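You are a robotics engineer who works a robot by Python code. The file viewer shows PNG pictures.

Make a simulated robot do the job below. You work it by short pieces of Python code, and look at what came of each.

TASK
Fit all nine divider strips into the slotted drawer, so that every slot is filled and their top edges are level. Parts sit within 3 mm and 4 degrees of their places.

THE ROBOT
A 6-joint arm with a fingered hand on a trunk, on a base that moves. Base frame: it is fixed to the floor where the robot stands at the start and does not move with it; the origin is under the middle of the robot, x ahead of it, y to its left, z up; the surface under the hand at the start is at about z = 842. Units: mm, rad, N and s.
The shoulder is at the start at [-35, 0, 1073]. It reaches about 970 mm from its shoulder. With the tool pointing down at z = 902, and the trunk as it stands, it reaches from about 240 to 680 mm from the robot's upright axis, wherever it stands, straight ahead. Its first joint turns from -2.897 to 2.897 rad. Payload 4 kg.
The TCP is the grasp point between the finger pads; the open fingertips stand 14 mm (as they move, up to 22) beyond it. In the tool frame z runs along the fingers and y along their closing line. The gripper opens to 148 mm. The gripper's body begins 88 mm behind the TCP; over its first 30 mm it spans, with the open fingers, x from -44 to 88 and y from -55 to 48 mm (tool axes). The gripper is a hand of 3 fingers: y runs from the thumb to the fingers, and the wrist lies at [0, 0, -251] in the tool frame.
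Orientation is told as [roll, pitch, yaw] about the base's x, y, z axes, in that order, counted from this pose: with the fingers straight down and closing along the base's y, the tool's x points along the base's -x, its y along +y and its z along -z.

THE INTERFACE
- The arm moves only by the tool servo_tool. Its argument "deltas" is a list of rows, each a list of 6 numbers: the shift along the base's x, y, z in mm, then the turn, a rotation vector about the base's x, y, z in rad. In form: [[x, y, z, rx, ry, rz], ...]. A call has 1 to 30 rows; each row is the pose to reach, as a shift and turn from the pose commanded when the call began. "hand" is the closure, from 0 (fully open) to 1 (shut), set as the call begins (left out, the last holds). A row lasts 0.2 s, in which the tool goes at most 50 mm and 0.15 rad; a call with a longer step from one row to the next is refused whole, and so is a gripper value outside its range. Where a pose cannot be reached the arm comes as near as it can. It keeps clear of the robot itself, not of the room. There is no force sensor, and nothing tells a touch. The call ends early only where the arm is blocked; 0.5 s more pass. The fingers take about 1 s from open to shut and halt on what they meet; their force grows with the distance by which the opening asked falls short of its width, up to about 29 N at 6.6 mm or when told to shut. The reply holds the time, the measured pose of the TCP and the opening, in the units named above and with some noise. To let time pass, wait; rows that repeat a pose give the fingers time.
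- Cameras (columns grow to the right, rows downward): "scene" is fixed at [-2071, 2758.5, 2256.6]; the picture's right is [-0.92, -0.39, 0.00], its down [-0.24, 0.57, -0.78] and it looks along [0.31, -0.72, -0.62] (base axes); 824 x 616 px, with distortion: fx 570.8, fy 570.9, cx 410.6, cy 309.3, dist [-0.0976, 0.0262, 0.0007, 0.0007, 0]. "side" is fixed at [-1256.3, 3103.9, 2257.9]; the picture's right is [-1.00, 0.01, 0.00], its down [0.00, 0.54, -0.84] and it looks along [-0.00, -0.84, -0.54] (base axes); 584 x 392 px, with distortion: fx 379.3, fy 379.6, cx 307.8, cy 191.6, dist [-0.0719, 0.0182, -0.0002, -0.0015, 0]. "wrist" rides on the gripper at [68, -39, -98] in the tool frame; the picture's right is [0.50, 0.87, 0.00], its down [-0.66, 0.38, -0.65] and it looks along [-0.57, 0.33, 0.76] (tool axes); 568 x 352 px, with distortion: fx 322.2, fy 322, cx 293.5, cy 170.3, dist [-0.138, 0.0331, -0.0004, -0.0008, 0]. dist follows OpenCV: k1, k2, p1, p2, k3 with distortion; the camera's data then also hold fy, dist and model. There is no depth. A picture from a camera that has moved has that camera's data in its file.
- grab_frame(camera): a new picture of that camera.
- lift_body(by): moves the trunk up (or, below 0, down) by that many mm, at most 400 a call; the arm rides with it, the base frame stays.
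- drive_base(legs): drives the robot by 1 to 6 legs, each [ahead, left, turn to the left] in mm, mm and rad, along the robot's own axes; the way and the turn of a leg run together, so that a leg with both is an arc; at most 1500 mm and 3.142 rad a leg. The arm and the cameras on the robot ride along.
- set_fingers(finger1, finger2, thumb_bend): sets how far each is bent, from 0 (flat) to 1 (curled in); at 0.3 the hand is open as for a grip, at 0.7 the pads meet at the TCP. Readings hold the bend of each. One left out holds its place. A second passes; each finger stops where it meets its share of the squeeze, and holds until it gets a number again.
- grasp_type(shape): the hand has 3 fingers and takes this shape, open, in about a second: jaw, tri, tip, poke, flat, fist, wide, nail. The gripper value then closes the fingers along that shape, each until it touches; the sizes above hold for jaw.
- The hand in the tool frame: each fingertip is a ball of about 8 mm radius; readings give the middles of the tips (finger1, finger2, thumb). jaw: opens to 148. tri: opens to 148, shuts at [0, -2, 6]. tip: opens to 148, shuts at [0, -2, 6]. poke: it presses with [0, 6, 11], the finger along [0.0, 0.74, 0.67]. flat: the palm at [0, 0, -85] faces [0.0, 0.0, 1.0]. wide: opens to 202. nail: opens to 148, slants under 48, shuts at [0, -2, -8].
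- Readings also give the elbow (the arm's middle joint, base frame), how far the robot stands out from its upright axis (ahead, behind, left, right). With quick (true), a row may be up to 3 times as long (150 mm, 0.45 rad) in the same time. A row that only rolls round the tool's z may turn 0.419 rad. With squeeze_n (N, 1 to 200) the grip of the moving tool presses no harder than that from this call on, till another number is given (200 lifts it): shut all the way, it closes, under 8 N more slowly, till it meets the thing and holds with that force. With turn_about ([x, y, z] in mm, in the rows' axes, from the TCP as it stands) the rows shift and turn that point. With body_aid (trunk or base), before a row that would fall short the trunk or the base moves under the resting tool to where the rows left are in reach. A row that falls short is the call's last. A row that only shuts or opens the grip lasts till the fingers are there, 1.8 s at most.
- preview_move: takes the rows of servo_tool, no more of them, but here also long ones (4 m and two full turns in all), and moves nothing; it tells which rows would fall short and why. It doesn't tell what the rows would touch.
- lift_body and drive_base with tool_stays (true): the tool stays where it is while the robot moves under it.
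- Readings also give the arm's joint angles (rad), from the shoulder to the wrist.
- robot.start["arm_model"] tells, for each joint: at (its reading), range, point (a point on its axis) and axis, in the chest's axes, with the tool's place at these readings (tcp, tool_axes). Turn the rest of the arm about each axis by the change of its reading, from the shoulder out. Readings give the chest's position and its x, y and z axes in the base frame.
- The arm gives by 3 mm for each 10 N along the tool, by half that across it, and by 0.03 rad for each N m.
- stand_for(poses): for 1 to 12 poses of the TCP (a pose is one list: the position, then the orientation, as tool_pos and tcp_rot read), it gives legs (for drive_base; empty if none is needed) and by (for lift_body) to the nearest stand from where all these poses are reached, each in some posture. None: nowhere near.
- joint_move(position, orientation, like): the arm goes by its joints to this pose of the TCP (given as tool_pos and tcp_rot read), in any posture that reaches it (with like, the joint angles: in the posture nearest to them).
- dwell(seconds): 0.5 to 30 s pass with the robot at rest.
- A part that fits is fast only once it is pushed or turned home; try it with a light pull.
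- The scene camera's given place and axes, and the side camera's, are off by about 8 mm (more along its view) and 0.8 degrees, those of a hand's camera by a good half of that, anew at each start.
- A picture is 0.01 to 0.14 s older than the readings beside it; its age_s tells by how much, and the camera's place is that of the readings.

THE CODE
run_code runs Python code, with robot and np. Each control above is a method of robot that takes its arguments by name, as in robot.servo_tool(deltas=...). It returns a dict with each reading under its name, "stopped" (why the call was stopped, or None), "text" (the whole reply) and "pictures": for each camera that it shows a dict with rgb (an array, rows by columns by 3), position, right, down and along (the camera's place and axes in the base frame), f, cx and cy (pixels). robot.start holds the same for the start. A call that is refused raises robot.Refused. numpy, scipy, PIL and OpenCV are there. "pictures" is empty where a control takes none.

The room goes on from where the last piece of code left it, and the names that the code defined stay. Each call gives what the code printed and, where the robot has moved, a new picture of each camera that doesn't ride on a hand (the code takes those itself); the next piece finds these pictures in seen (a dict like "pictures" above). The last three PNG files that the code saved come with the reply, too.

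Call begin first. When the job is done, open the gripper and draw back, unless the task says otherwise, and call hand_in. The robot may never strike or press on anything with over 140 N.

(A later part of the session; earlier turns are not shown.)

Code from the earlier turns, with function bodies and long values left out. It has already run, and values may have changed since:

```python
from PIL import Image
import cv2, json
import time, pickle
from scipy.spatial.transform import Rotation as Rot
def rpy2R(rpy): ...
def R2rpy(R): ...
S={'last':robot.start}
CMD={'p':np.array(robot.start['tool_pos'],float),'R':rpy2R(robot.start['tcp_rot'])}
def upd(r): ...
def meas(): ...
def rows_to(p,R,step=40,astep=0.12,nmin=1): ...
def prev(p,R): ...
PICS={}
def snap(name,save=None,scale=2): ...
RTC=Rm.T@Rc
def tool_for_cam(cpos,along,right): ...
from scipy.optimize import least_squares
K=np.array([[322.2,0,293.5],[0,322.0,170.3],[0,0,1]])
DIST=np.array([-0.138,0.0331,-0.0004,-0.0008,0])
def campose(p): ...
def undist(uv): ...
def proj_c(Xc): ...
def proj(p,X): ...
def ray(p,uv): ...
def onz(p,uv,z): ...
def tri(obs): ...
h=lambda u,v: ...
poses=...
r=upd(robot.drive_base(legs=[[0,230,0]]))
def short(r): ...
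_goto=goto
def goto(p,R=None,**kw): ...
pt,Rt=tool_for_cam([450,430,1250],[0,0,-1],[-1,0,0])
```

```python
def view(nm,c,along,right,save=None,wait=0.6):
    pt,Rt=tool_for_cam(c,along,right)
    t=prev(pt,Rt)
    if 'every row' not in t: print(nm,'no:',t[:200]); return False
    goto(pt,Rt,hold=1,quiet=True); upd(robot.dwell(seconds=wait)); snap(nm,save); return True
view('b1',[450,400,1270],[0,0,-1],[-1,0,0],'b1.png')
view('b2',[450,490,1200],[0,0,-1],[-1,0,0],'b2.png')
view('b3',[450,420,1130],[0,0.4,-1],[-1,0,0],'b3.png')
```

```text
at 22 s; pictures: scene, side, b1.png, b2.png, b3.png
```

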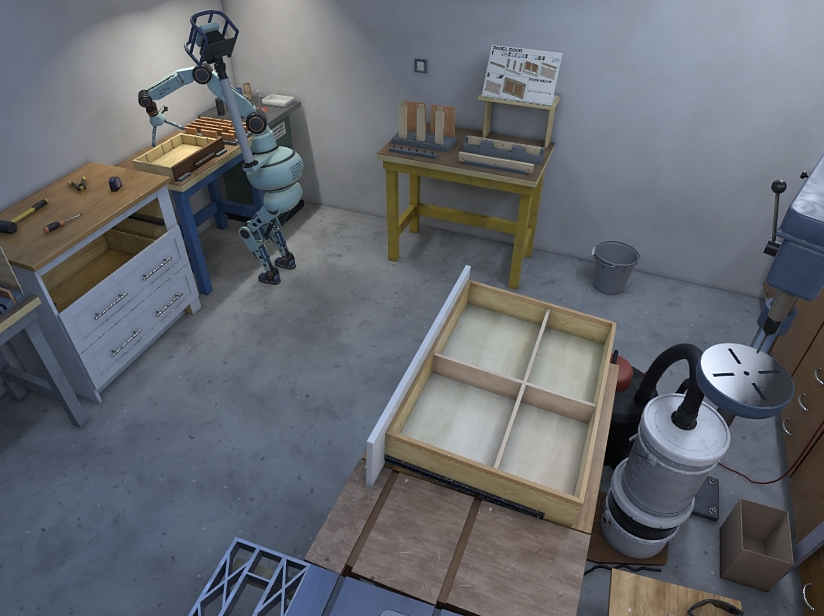

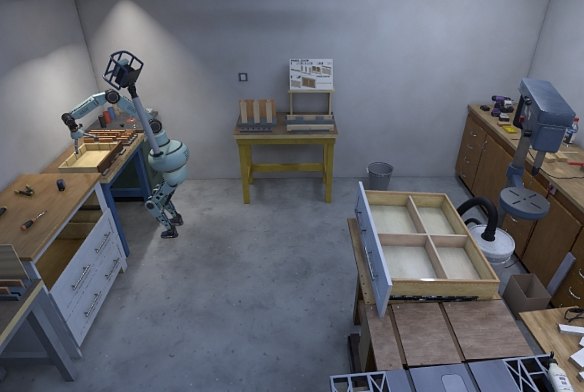

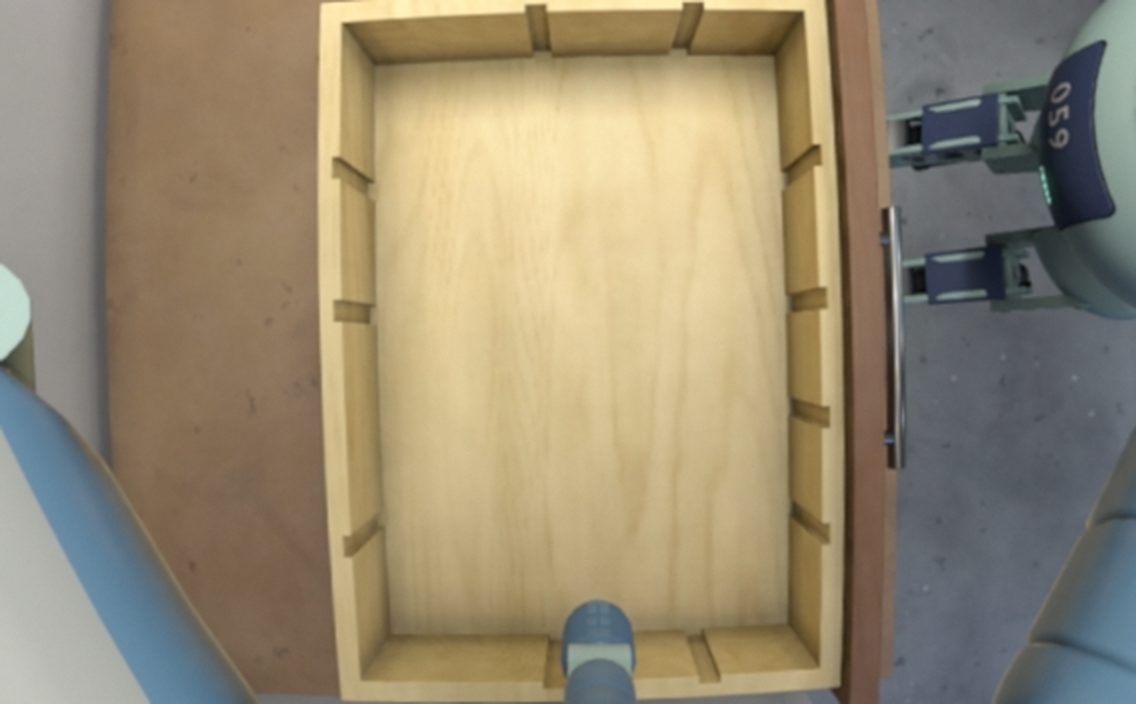

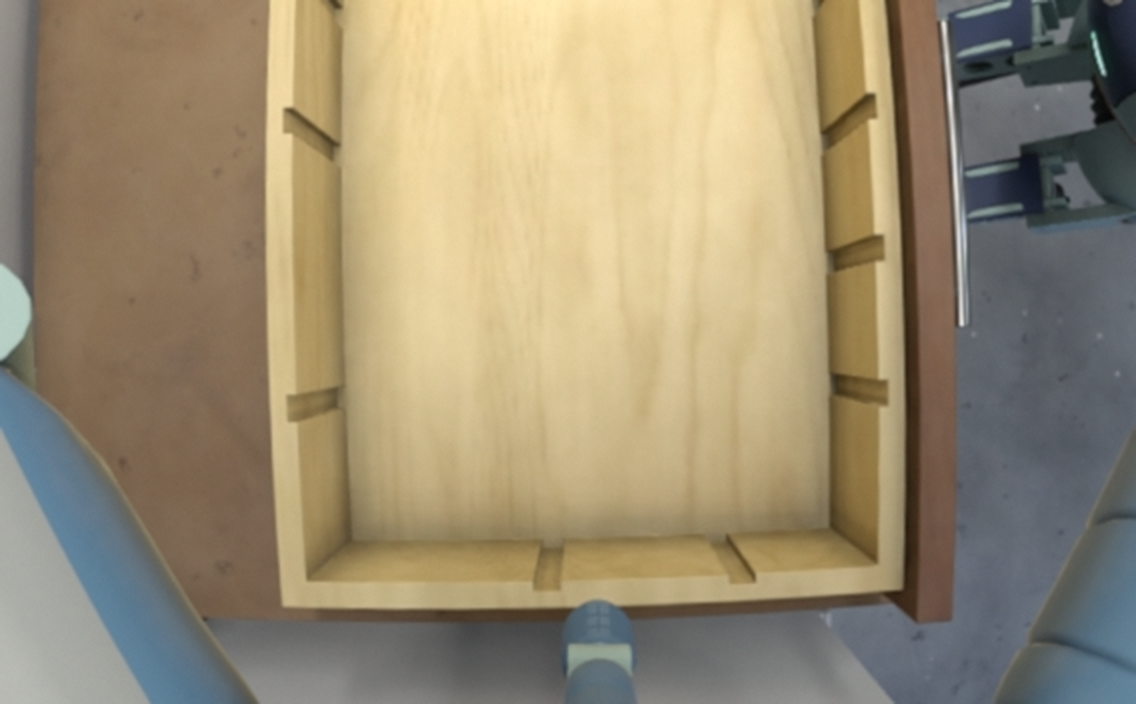

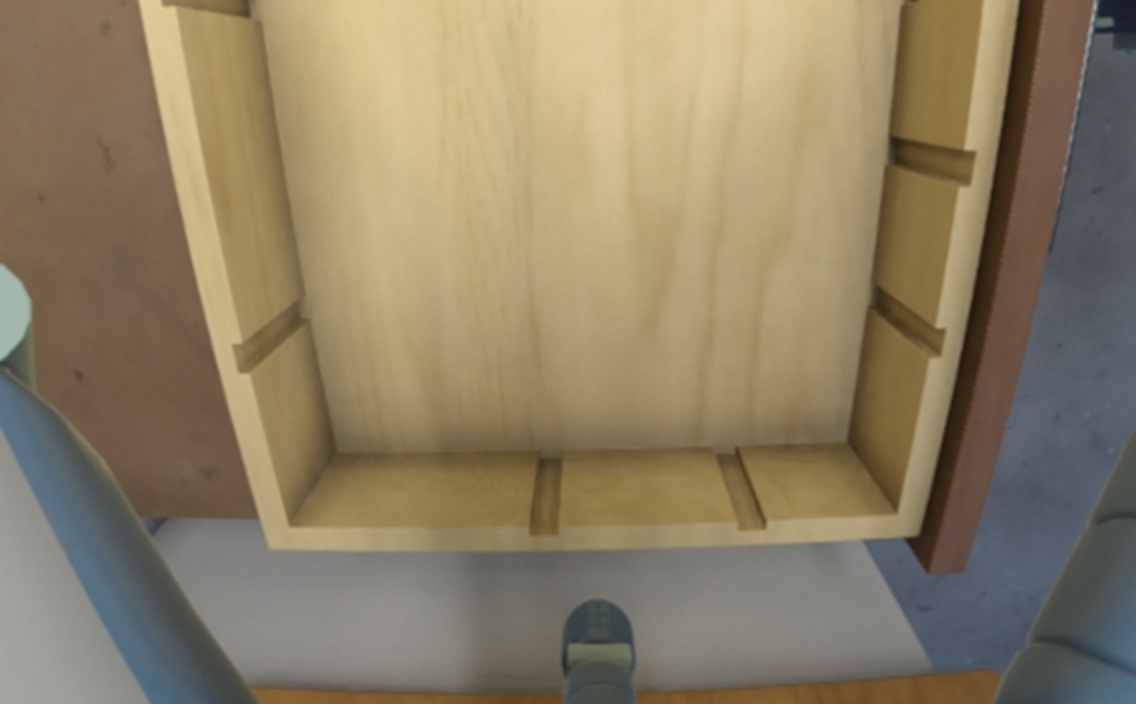

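```python
for k,p in PICS.items():
    c,Rc=campose(p); print(k,(p['tool_R'].T@(c-p['tool_pos'])).round(2), Rot.from_matrix(p['tool_R'].T@Rc@RTC.T).as_rotvec().round(4))
def tipsz(pt,Rt):
    return min((pt+Rt@np.array(f))[2] for f in S['last']['fingertips'])-9
def viewT(nm,pt,Rt,save=None,wait=0.6,zmin=945):
    Rt=np.array(Rt); Rt=rpy2R(Rt) if Rt.shape==(3,) else Rt
    pt=np.array(pt,float)
    if tipsz(pt,Rt)<zmin: print(nm,'too low',tipsz(pt,Rt)); return False
    t=prev(pt,Rt)
    if 'every row' not in t: print(nm,'no:',t[:160]); return False
    goto(pt,Rt,hold=1,quiet=True); upd(robot.dwell(seconds=wait)); snap(nm,save); return True
def view(nm,c,along,right,save=None,**kw):
    pt,Rt=tool_for_cam(c,along,right); return viewT(nm,pt,Rt,save,**kw)
print(tipsz(*meas()))
goto(CMD['p']+[0,0,50],quiet=True)
view('b4',[450,300,1160],[0,0,-1],[-1,0,0])
view('b5',[520,260,1150],[0,0,-1],[-1,0,0])
view('b6',[390,260,1150],[0,0,-1],[-1,0,0])
viewT('b7',[430,330,1030],[0,0,0])
viewT('b8',[480,450,1000],[0,0,0])
viewT('b9',[480,450,1000],[0,0,-0.8])
viewT('b10',[450,400,1010],[0,0,-1.571])
viewT('b11',[400,300,1000],[0,0,-1.571])
def montage(names,fn,cols=3):
    ims=[PICS[n]['rgb'].copy() for n in names if n in PICS]
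    for im,n in zip(ims,[n for n in names if n in PICS]): cv2.putText(im,n,(250,20),0,0.6,(255,0,0),2)
    while len(ims)%cols: ims.append(np.zeros_like(ims[0]))
    Image.fromarray(np.vstack([np.hstack(ims[i:i+cols]) for i in range(0,len(ims),cols)])).save(fn)
montage(['b%d'%i for i in range(4,12)],'m.png')
```

```text
a1 [ 67.23 -38.47 -97.48] [ 0.     -0.0019  0.0017]
a2 [ 69.62 -40.28 -97.81] [0.0006 0.0009 0.0005]
a3 [ 69.45 -40.18 -98.51] [-0.0008  0.0006  0.0002]
a4 [ 68.33 -39.42 -98.48] [-0.0014  0.0003  0.0001]
tmp [ 68.43 -39.2  -98.64] [-0.0004 -0.0003  0.0009]
b1 [ 69.35 -38.65 -98.07] [-0.0002  0.0016  0.0012]
b2 [ 68.04 -39.86 -97.61] [ 0.001  -0.0031  0.0005]
b3 [ 68.61 -38.73 -97.23] [-0.001   0.0003 -0.0001]
980.0374490168003
at 41 s; pictures: scene, side, m.png
```

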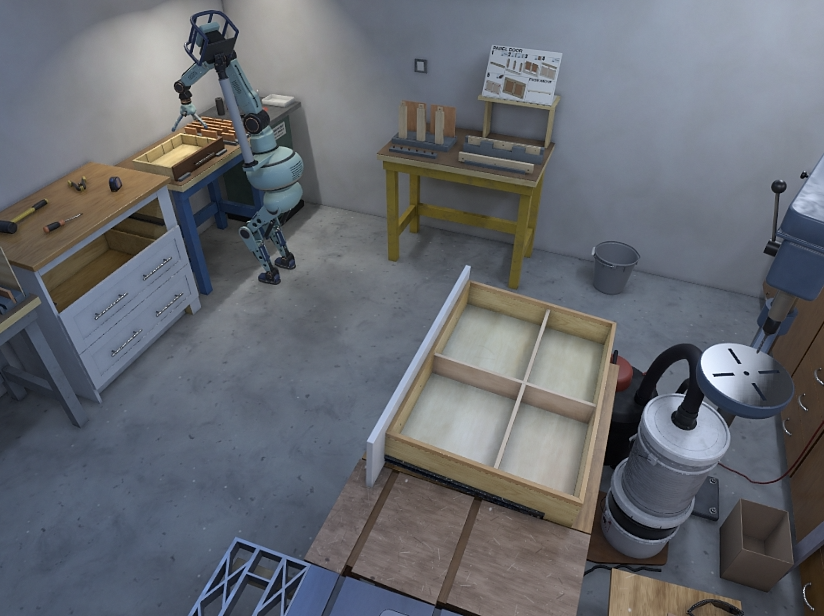

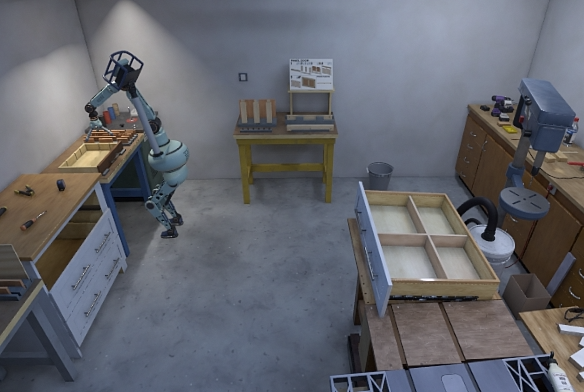

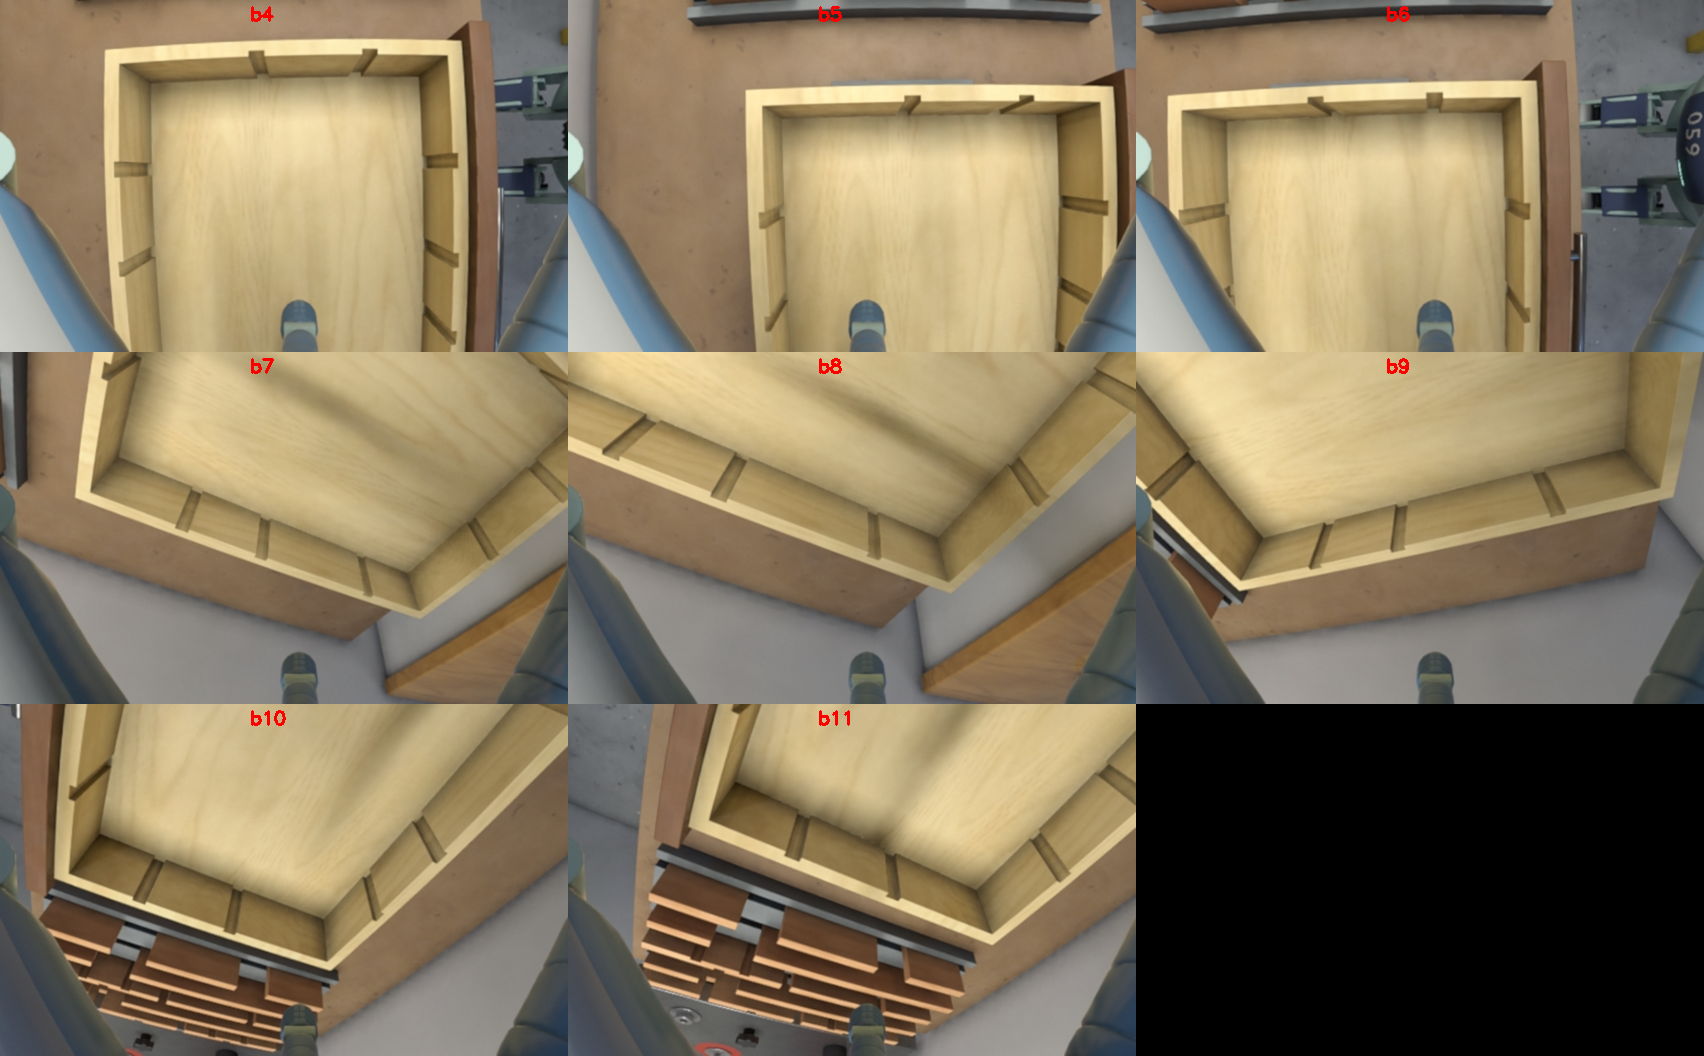

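```python
viewT('b12',[440,400,1030],[0,0,-2.3])
viewT('b13',[470,380,1030],[0,0,-3.141])
viewT('b14',[420,480,1020],[0,0,-3.141])
viewT('b15',[450,440,1020],[0,0,-3.8])
viewT('b16',[450,300,1030],[0,0,-2.6])
viewT('c1',[480,50,1030],[0,0,-3.141])
viewT('c2',[480,80,1030],[0,0,-2.2])
viewT('c3',[430,80,1020],[0,0,-1.3])
viewT('c4',[400,0,1020],[0,0,-0.5])
viewT('c5',[380,-60,1020],[0,0,0])
viewT('c6',[490,-60,1000],[0,0,0])
montage(['b%d'%i for i in range(12,17)]+['c%d'%i for i in range(1,7)],'m.png')
```

```text
at 68 s; pictures: scene, side, m.png
```

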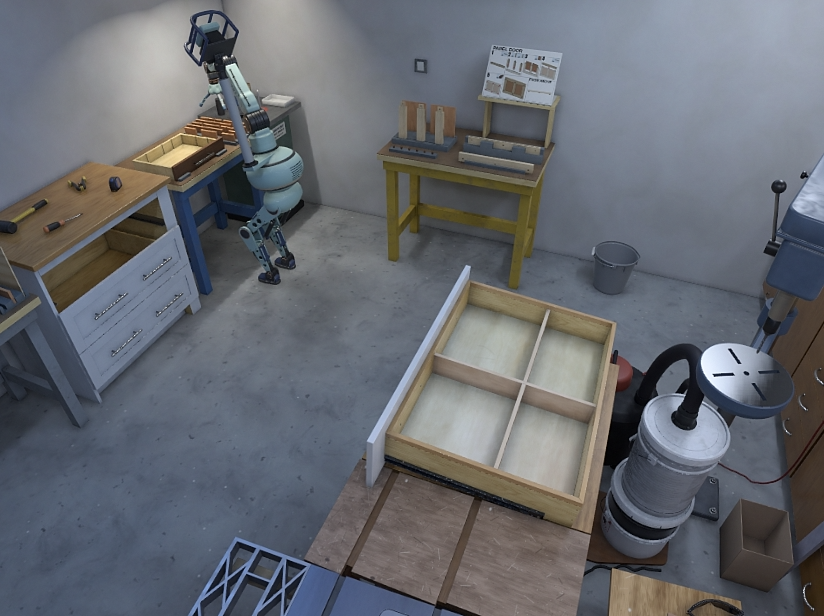

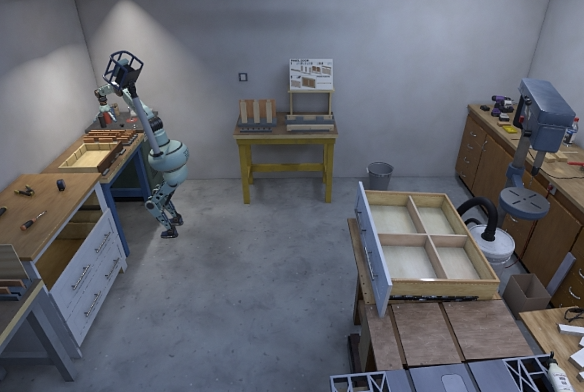

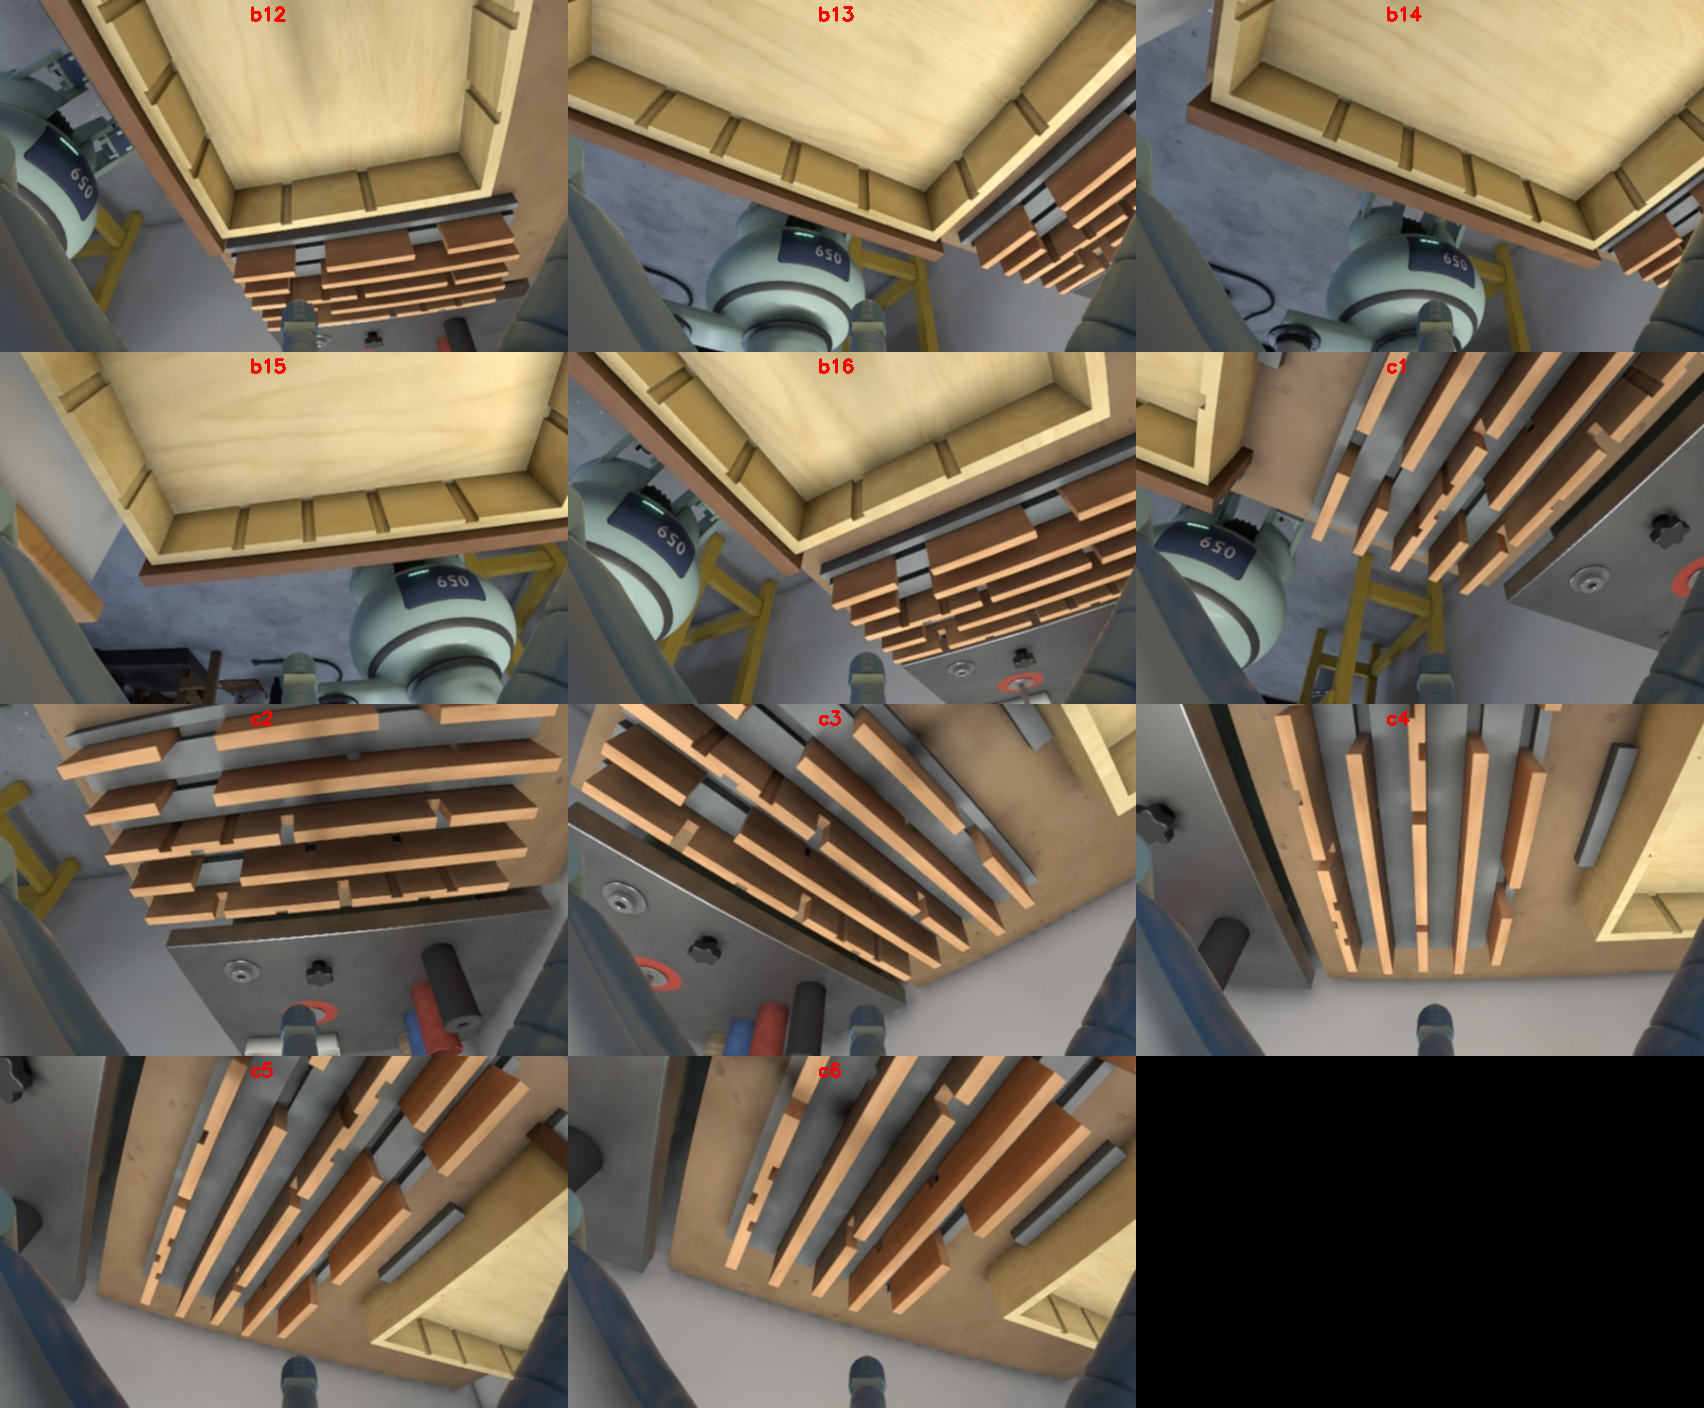

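```python
goto([480,0,1080],[0,0,0],quiet=True)
view('c7',[480,0,1170],[0,0,-1],[-1,0,0])
view('c8',[570,-20,1140],[0,0,-1],[-1,0,0])
view('c9',[390,-20,1140],[0,0,-1],[-1,0,0])
view('c10',[390,70,1140],[0,0,-1],[-1,0,0])
view('c11',[570,70,1140],[0,0,-1],[-1,0,0])
view('c12',[480,-100,1150],[0,0.3,-1],[-1,0,0])
montage(['c%d'%i for i in range(7,13)],'m.png')
im=PICS['b8']['rgb']; Image.fromarray(im[50:170,20:200]).resize((1260,840),Image.BICUBIC).save('z.png')
```

```text
c8 too low 942.4640125565076
c9 too low 942.4640125565076
c10 too low 942.4640125565076
c11 too low 942.4640125565076
at 74 s; pictures: scene, side, m.png, z.png
```

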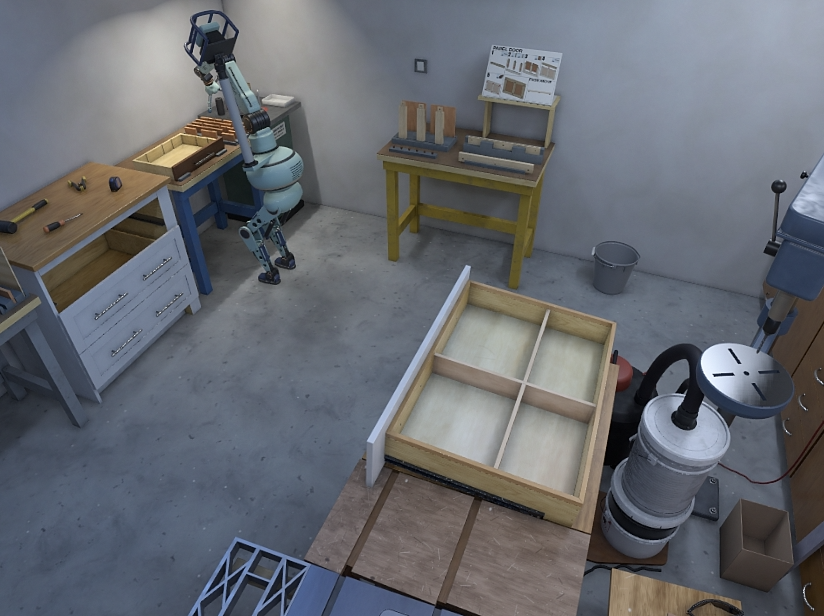

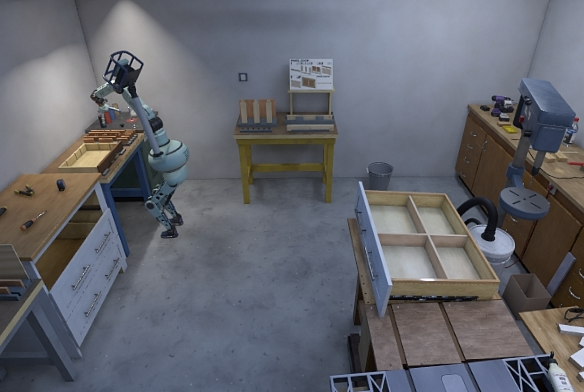

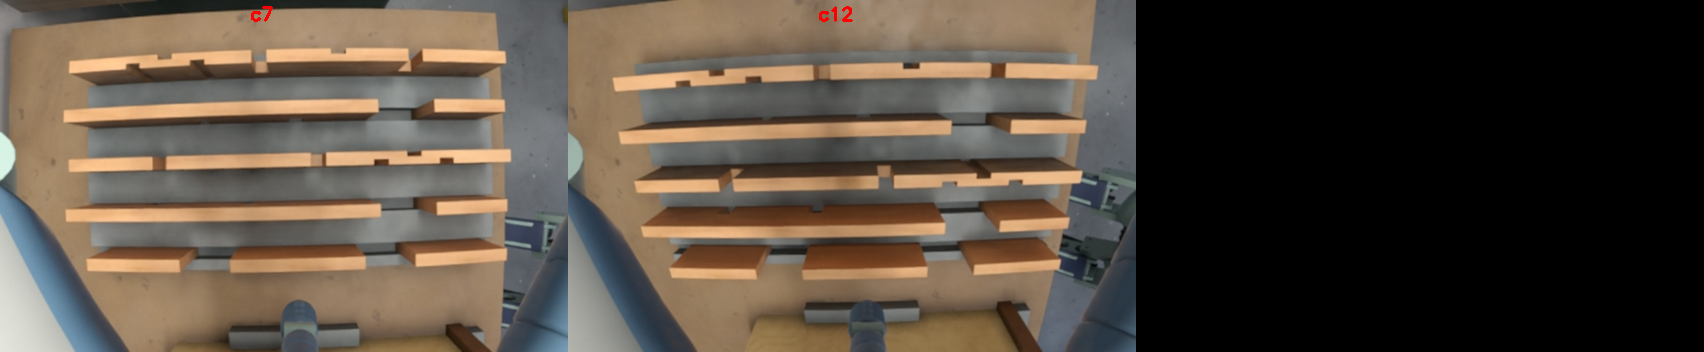

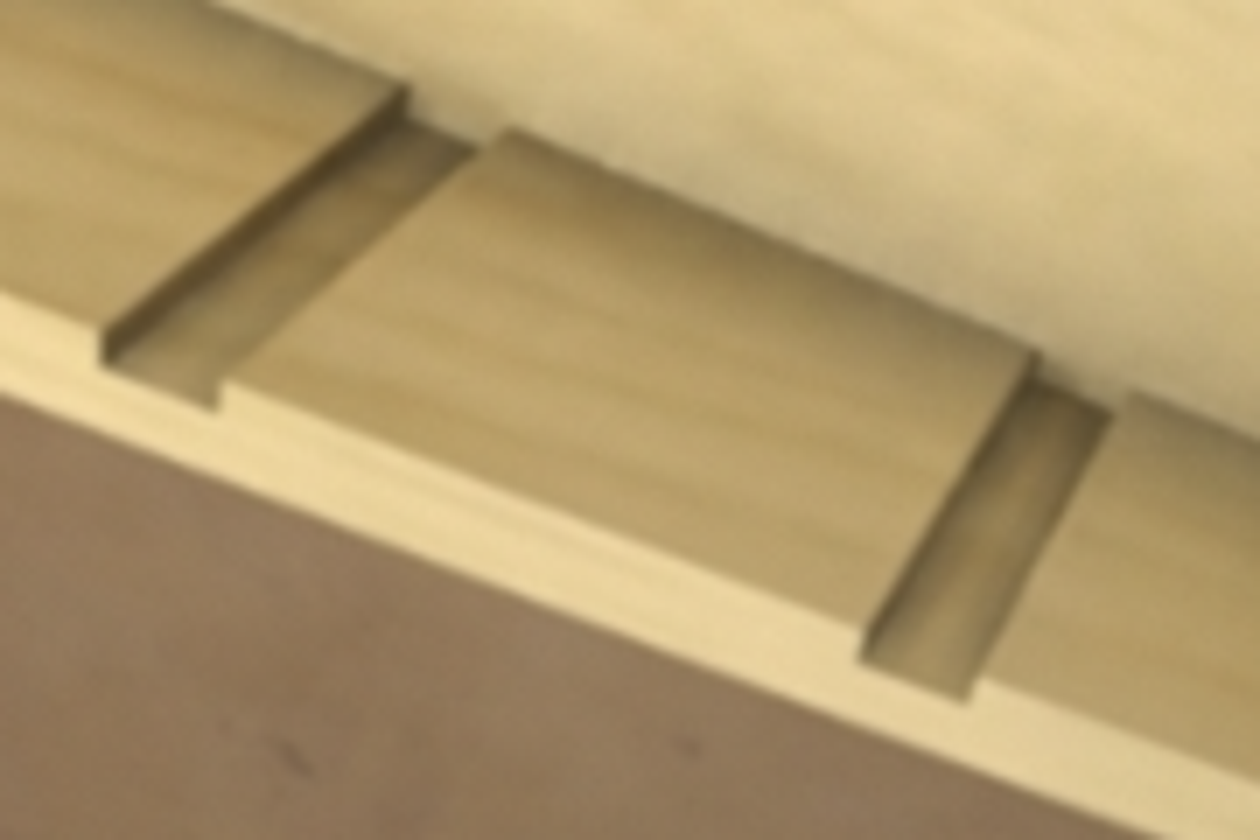

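```python
goto(CMD['p']+[0,0,30],quiet=True)
view('c8',[570,-20,1148],[0,0,-1],[-1,0,0])
view('c9',[390,-20,1148],[0,0,-1],[-1,0,0])
view('c10',[390,70,1148],[0,0,-1],[-1,0,0])
view('c11',[570,70,1148],[0,0,-1],[-1,0,0])
montage(['c%d'%i for i in range(8,12)],'m.png',2)
pickle.dump(PICS,open('pics.pkl','wb'))
for k,p in PICS.items():
    c,Rc=campose(p); print(k,(p['tool_R'].T@(c-p['tool_pos'])).round(2), Rot.from_matrix(p['tool_R'].T@Rc@RTC.T).as_rotvec().round(4),'| cmd',(p['cmd_R'].T@(c-p['cmd_p'])).round(2), Rot.from_matrix(p['cmd_R'].T@Rc@RTC.T).as_rotvec().round(4))
```

```text
a1 [ 67.23 -38.47 -97.48] [ 0.     -0.0019  0.0017] | cmd [ 67.3  -38.25 -97.79] [ 0.0018 -0.0022  0.0006]
a2 [ 69.62 -40.28 -97.81] [0.0006 0.0009 0.0005] | cmd [ 70.4  -39.23 -95.18] [ 0.0038 -0.0027  0.0018]
a3 [ 69.45 -40.18 -98.51] [-0.0008  0.0006  0.0002] | cmd [ 69.17 -38.06 -98.32] [ 0.0024 -0.003   0.0014]
a4 [ 68.33 -39.42 -98.48] [-0.0014  0.0003  0.0001] | cmd [100.13 -53.47 -65.46] [ 0.0018 -0.0033  0.0013]
tmp [ 68.43 -39.2  -98.64] [-0.0004 -0.0003  0.0009] | cmd [ 99.88 -53.79 -65.25] [ 0.0014 -0.0033  0.001 ]
b1 [ 69.35 -38.65 -98.07] [-0.0002  0.0016  0.0012] | cmd [ 69.44 -38.44 -98.35] [0.0009 0.0033 0.0019]
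b2 [ 68.04 -39.86 -97.61] [ 0.001  -0.0031  0.0005] | cmd [ 68.67 -38.81 -98.11] [ 0.0021 -0.0014  0.0012]
b3 [ 68.61 -38.73 -97.23] [-0.001   0.0003 -0.0001] | cmd [ 70.21 -39.01 -99.88] [ 0.0038  0.0003 -0.0001]
b4 [ 69.26 -39.51 -97.77] [ 0.0008 -0.0001  0.0002] | cmd [ 70.54 -38.96 -98.23] [0.0029 0.0016 0.0009]
b5 [ 67.28 -37.79 -99.08] [-0.0014  0.0003  0.0005] | cmd [ 67.68 -38.47 -97.68] [0.0006 0.0019 0.0012]
b6 [ 67.94 -39.8  -96.25] [ 0.      0.0016 -0.0005] | cmd [ 69.22 -39.47 -94.9 ] [ 0.0017  0.003  -0.0006]
b7 [ 68.15 -39.17 -97.29] [ 0.0016 -0.0026  0.0014] | cmd [ 68.4 -40.2 -98.2] [0.0026 0.0014 0.0023]
b8 [ 69.56 -39.87 -99.68] [ 0.003  -0.001   0.0012] | cmd [ 69.9 -42.1 -98.8] [0.004  0.003  0.0022]
b9 [ 69.13 -39.89 -98.96] [ 0.0009  0.0012 -0.0011] | cmd [ 66.52 -40.22 -99.5 ] [ 0.0029 -0.0008 -0.0021]
b10 [ 68.55 -39.77 -97.28] [0.0006 0.0003 0.    ] | cmd [ 67.89 -40.71 -98.  ] [0.0036 0.0003 0.0011]
b11 [ 67.33 -40.14 -97.18] [0.0018 0.0014 0.001 ] | cmd [ 66.59 -41.31 -99.6 ] [ 0.0048  0.0014 -0.    ]
b12 [ 68.81 -40.41 -97.68] [0.0031 0.001  0.0001] | cmd [ 68.74 -38.49 -98.8 ] [ 0.0021 -0.001   0.0031]
b13 [ 67.61 -40.47 -97.62] [-0.0009 -0.0001 -0.0001] | cmd [ 67.22 -38.76 -98.4 ] [0.0011 0.0029 0.0001]
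b14 [ 65.31 -40.26 -97.54] [ 0.0012  0.0013 -0.0005] | cmd [ 66.42 -40.96 -98.  ] [ 0.0012  0.0053 -0.0005]
b15 [ 66.25 -38.5  -97.16] [ 0.0004  0.0001 -0.0017] | cmd [ 68.8  -38.05 -97.1 ] [ 0.0024 -0.0049  0.0005]
b16 [ 68.21 -39.9  -97.32] [-0.0012 -0.0018 -0.0025] | cmd [ 68.73 -38.59 -97.8 ] [ 0.0008  0.0012 -0.0015]
c1 [ 68.04 -38.5  -98.08] [ 0.0005  0.0003 -0.0004] | cmd [ 66.92 -38.76 -97.1 ] [0.0045 0.0013 0.0018]
c2 [ 69.09 -39.91 -97.35] [ 0.0019 -0.0011 -0.    ] | cmd [ 66.84 -38.51 -98.1 ] [-0.0011 -0.0001  0.005 ]
c3 [ 68.43 -38.92 -98.55] [ 0.0004  0.001  -0.002 ] | cmd [ 67.2  -38.32 -97.7 ] [ 0.0054 -0.004   0.001 ]
c4 [ 66.67 -41.14 -96.72] [ 0.0003 -0.0002 -0.0022] | cmd [ 66.79 -40.02 -98.2 ] [0.0023 0.0028 0.0018]
c5 [ 68.   -38.3  -99.26] [-0.0025 -0.     -0.0018] | cmd [ 68.  -39.2 -99.3] [-0.0015 -0.     -0.0018]
c6 [ 67.9  -40.5  -97.36] [-0.0003 -0.0025 -0.0003] | cmd [ 69.7 -42.5 -96. ] [ 0.0007 -0.0025 -0.0003]
c7 [ 69.   -37.15 -97.14] [ 0.0004 -0.0022  0.0016] | cmd [ 68.63 -38.44 -97.24] [ 0.0046 -0.0013  0.0008]
c12 [ 67.9  -37.17 -98.92] [-0.0004  0.0007 -0.003 ] | cmd [ 70.32 -38.14 -99.81] [ 0.0031 -0.0014 -0.0004]
c8 [ 68.92 -37.8  -97.59] [-0.001  -0.0019 -0.0025] | cmd [ 68.49 -40.32 -97.72] [ 0.0051 -0.0021 -0.0009]
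c9 [ 69.2  -38.89 -95.84] [-0.0002  0.0014 -0.002 ] | cmd [ 69.73 -38.5  -95.47] [0.0043 0.0016 0.0003]
c10 [ 67.85 -38.57 -97.52] [ 0.0011  0.0005 -0.0038] | cmd [ 70.15 -39.66 -96.1 ] [ 0.0057  0.0007 -0.0015]
c11 [ 69.6  -37.72 -97.62] [ 0.0029 -0.0012 -0.0043] | cmd [ 70.61 -39.81 -95.43] [ 0.0029  0.0002 -0.0017]
at 82 s; pictures: scene, side, m.png
```

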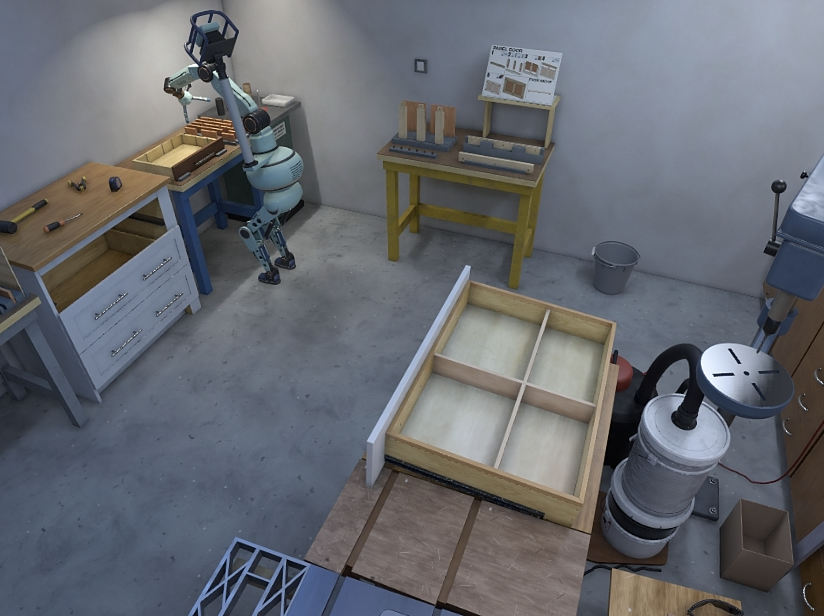

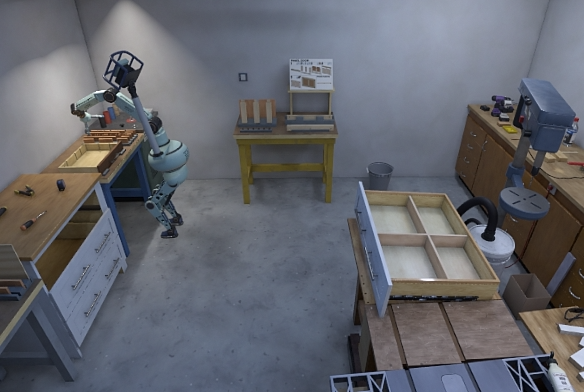

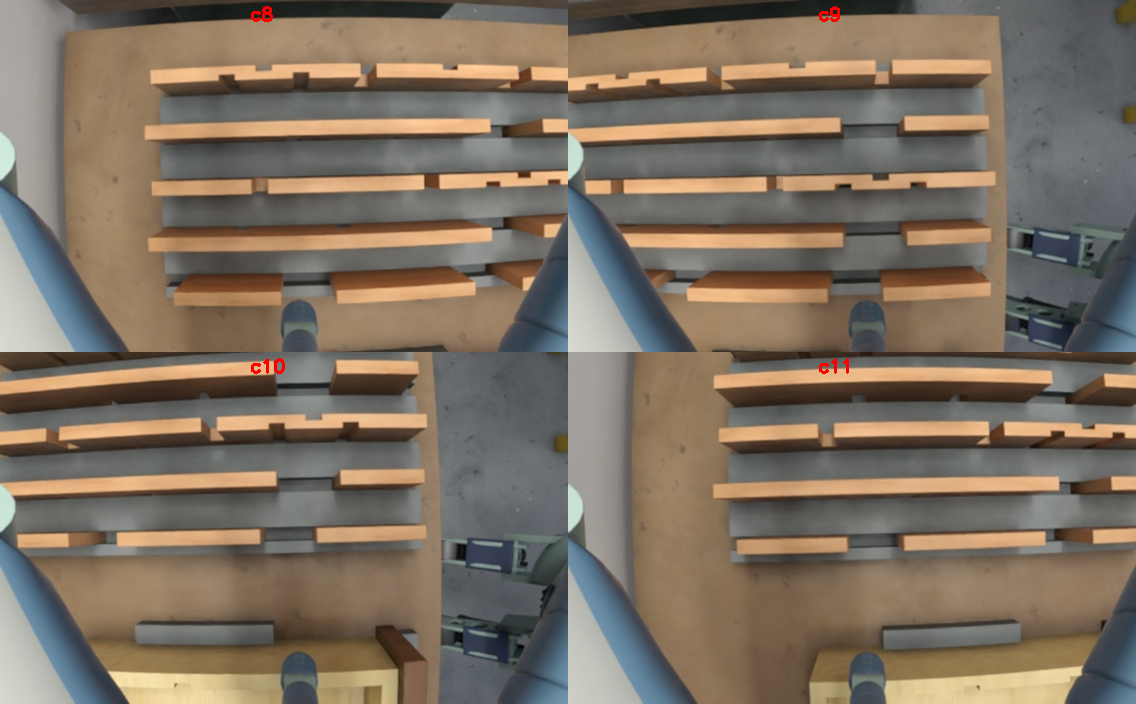

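```python
obs=[('b4','BR',105,50),('b4','FR',462,41),('b5','BR',178,90),('b5','FR',546,86),('b6','BR',32,96),('b6','FR',401,81),
('b7','BR',76,145),('b7','BL',421,265),('b8','BL',382,240),('b9','BR',107,239),('b9','BL',537,145),('b10','FR',55,173),('b10','BR',330,266),
('b11','FR',121,121),('b11','BR',425,241),('b12','FR',226,240),('b12','BR',490,195),('b13','FR',366,243),('b14','FL',75,100),('b14','FR',461,250),('b15','FL',158,212),
('b1','BL',170,349),('b1','FL',420,344),('b2','BL',141,303),('b2','FL',451,295),('b3','BL',135,274),('b3','FL',459,268)]
def Rz(a): return np.array([[np.cos(a),-np.sin(a),0],[np.sin(a),np.cos(a),0],[0,0,1.]])
def camraw(p):
    Rc=np.array([p['right'],p['down'],p['along']]).T; U,_,Vt=np.linalg.svd(Rc); return np.array(p['position'],float),U@Vt
def res(v):
    out=[]
    for nm,c,u,w in obs:
        X=np.array([v[6],v[7],v[9]])+Rz(v[8])@np.array([v[10]*(c[0]=='B'),v[11]*(c[1]=='L'),0])
        cp,Rc=camraw(PICS[nm]); cp=cp+Rc@v[:3]; Rc=Rc@Rot.from_rotvec(v[3:6]).as_matrix()
        out+=list(proj_c((X-cp)@Rc)-[u,w])
    return np.array(out)
s=least_squares(res,[0,0,0,0,0,0,305,184,0.03,900,310,430],x_scale=[1,1,1,.01,.01,.01,1,1,.01,1,1,1])
np.set_printoptions(suppress=True,linewidth=160)
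print(s.x.round(4)); print(s.fun.reshape(-1,2).round(1).T)
HE=s.x[:6].copy()
def campose(p):
    if 'fix' in p: return p['fix']
    cp,Rc=camraw(p); return cp+Rc@HE[:3], Rc@Rot.from_rotvec(HE[3:6]).as_matrix()
v0=s.x
def ortho(p,x0,x1,y0,y1,z,sc=3,org=(0,0),yaw=0):
    xs=np.arange(x0,x1,1/sc); ys=np.arange(y0,y1,1/sc)
    G=np.stack(np.meshgrid(xs,ys),-1); G=np.concatenate([G,np.zeros(G.shape[:2]+(1,))],-1)@Rz(yaw).T+[org[0],org[1],z]
    uv=proj(p,G).astype(np.float32); return cv2.remap(p['rgb'],uv[...,0],uv[...,1],cv2.INTER_CUBIC)
def loc(X): return (Rz(-v0[8])@(X-[v0[6],v0[7],0])).round(1)
for nm,pts in [('b1',[(343,23),(804,11),(526,4),(546,4),(684,2),(703,2),(334,156),(334,177),(335,299),(335,320),(343,537),(345,557),(820,144),(821,164),(826,287),(827,307),(829,407),(829,427),(830,524),(829,544),(362,680),(819,669)])]:
    for q in pts: print(q,loc(onz(PICS[nm],h(*q),v0[9])))
print(loc(tri([('b4',(152,85)),('b7',(119,105))])))
for a,b in [((435,533),(432,269)),((644,529),(645,258)),((179,376),(187,120)),((883,358),(877,97))]: print(tri([('a2',h(*a)),('a3',h(*b))]))
```

```text
[ -2.8092  -2.45     6.4058  -0.0107   0.0002  -0.0036 306.803  186.0593   0.0286 892.1767 308.84   427.7093]
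[[ 0.9 -0.3 -0.9 -0.4  0.   0.5 -0.5 -0.7  0.4 -1.2  0.5  0.2  1.5  0.  -0.1 -2.7  2.2  1.5  2.5 -2.8 -4.9  0.7  0.1  0.9  1.2 -0.1  0.5]
 [ 1.   0.5 -1.5 -1.4  1.2  1.4 -0.3  1.3  0.7 -2.3 -0.3  1.4  0.5  1.1 -0.3 -0.9  2.  -2.1  0.4 -0.1 -0.6  0.7 -0.9 -1.  -0.5 -0.3 -0. ]]
(343, 23) [294.1  12.2 892.2]
(804, 11) [ 14.1  12.7 892.2]
(526, 4) [182.2   6.7 892.2]
(546, 4) [170.3   7.1 892.2]
(684, 2) [ 87.5   7.5 892.2]
(703, 2) [ 76.    7.5 892.2]
(334, 156) [298.9  95.2 892.2]
(334, 177) [298.9 107.9 892.2]
(335, 299) [299.2 180.6 892.2]
(335, 320) [299.5 193.  892.2]
(343, 537) [300.4 322.9 892.2]
(345, 557) [299.9 335.2 892.2]
(820, 144) [  9.4  95.9 892.2]
(821, 164) [  9.5 108.1 892.2]
(826, 287) [  9.6 181.4 892.2]
(827, 307) [  9.3 193.2 892.2]
(829, 407) [  9.3 252.3 892.2]
(829, 427) [  9.5 264.2 892.2]
(830, 524) [  8.9 322.8 892.2]
(829, 544) [  9.5 335.1 892.2]
(362, 680) [294.9 414.  892.2]
(819, 669) [ 14.3 414.7 892.2]
[293.7  15.2 830.6]
[542.12845966  90.68372424 876.0783355 ]
[420.61496383  84.81618847 882.40205984]
[694.38955447   0.08999413 882.95380767]
[282.42933132 -13.008901   880.46190873]
at 82 s; pictures: none, as the robot has not moved
```

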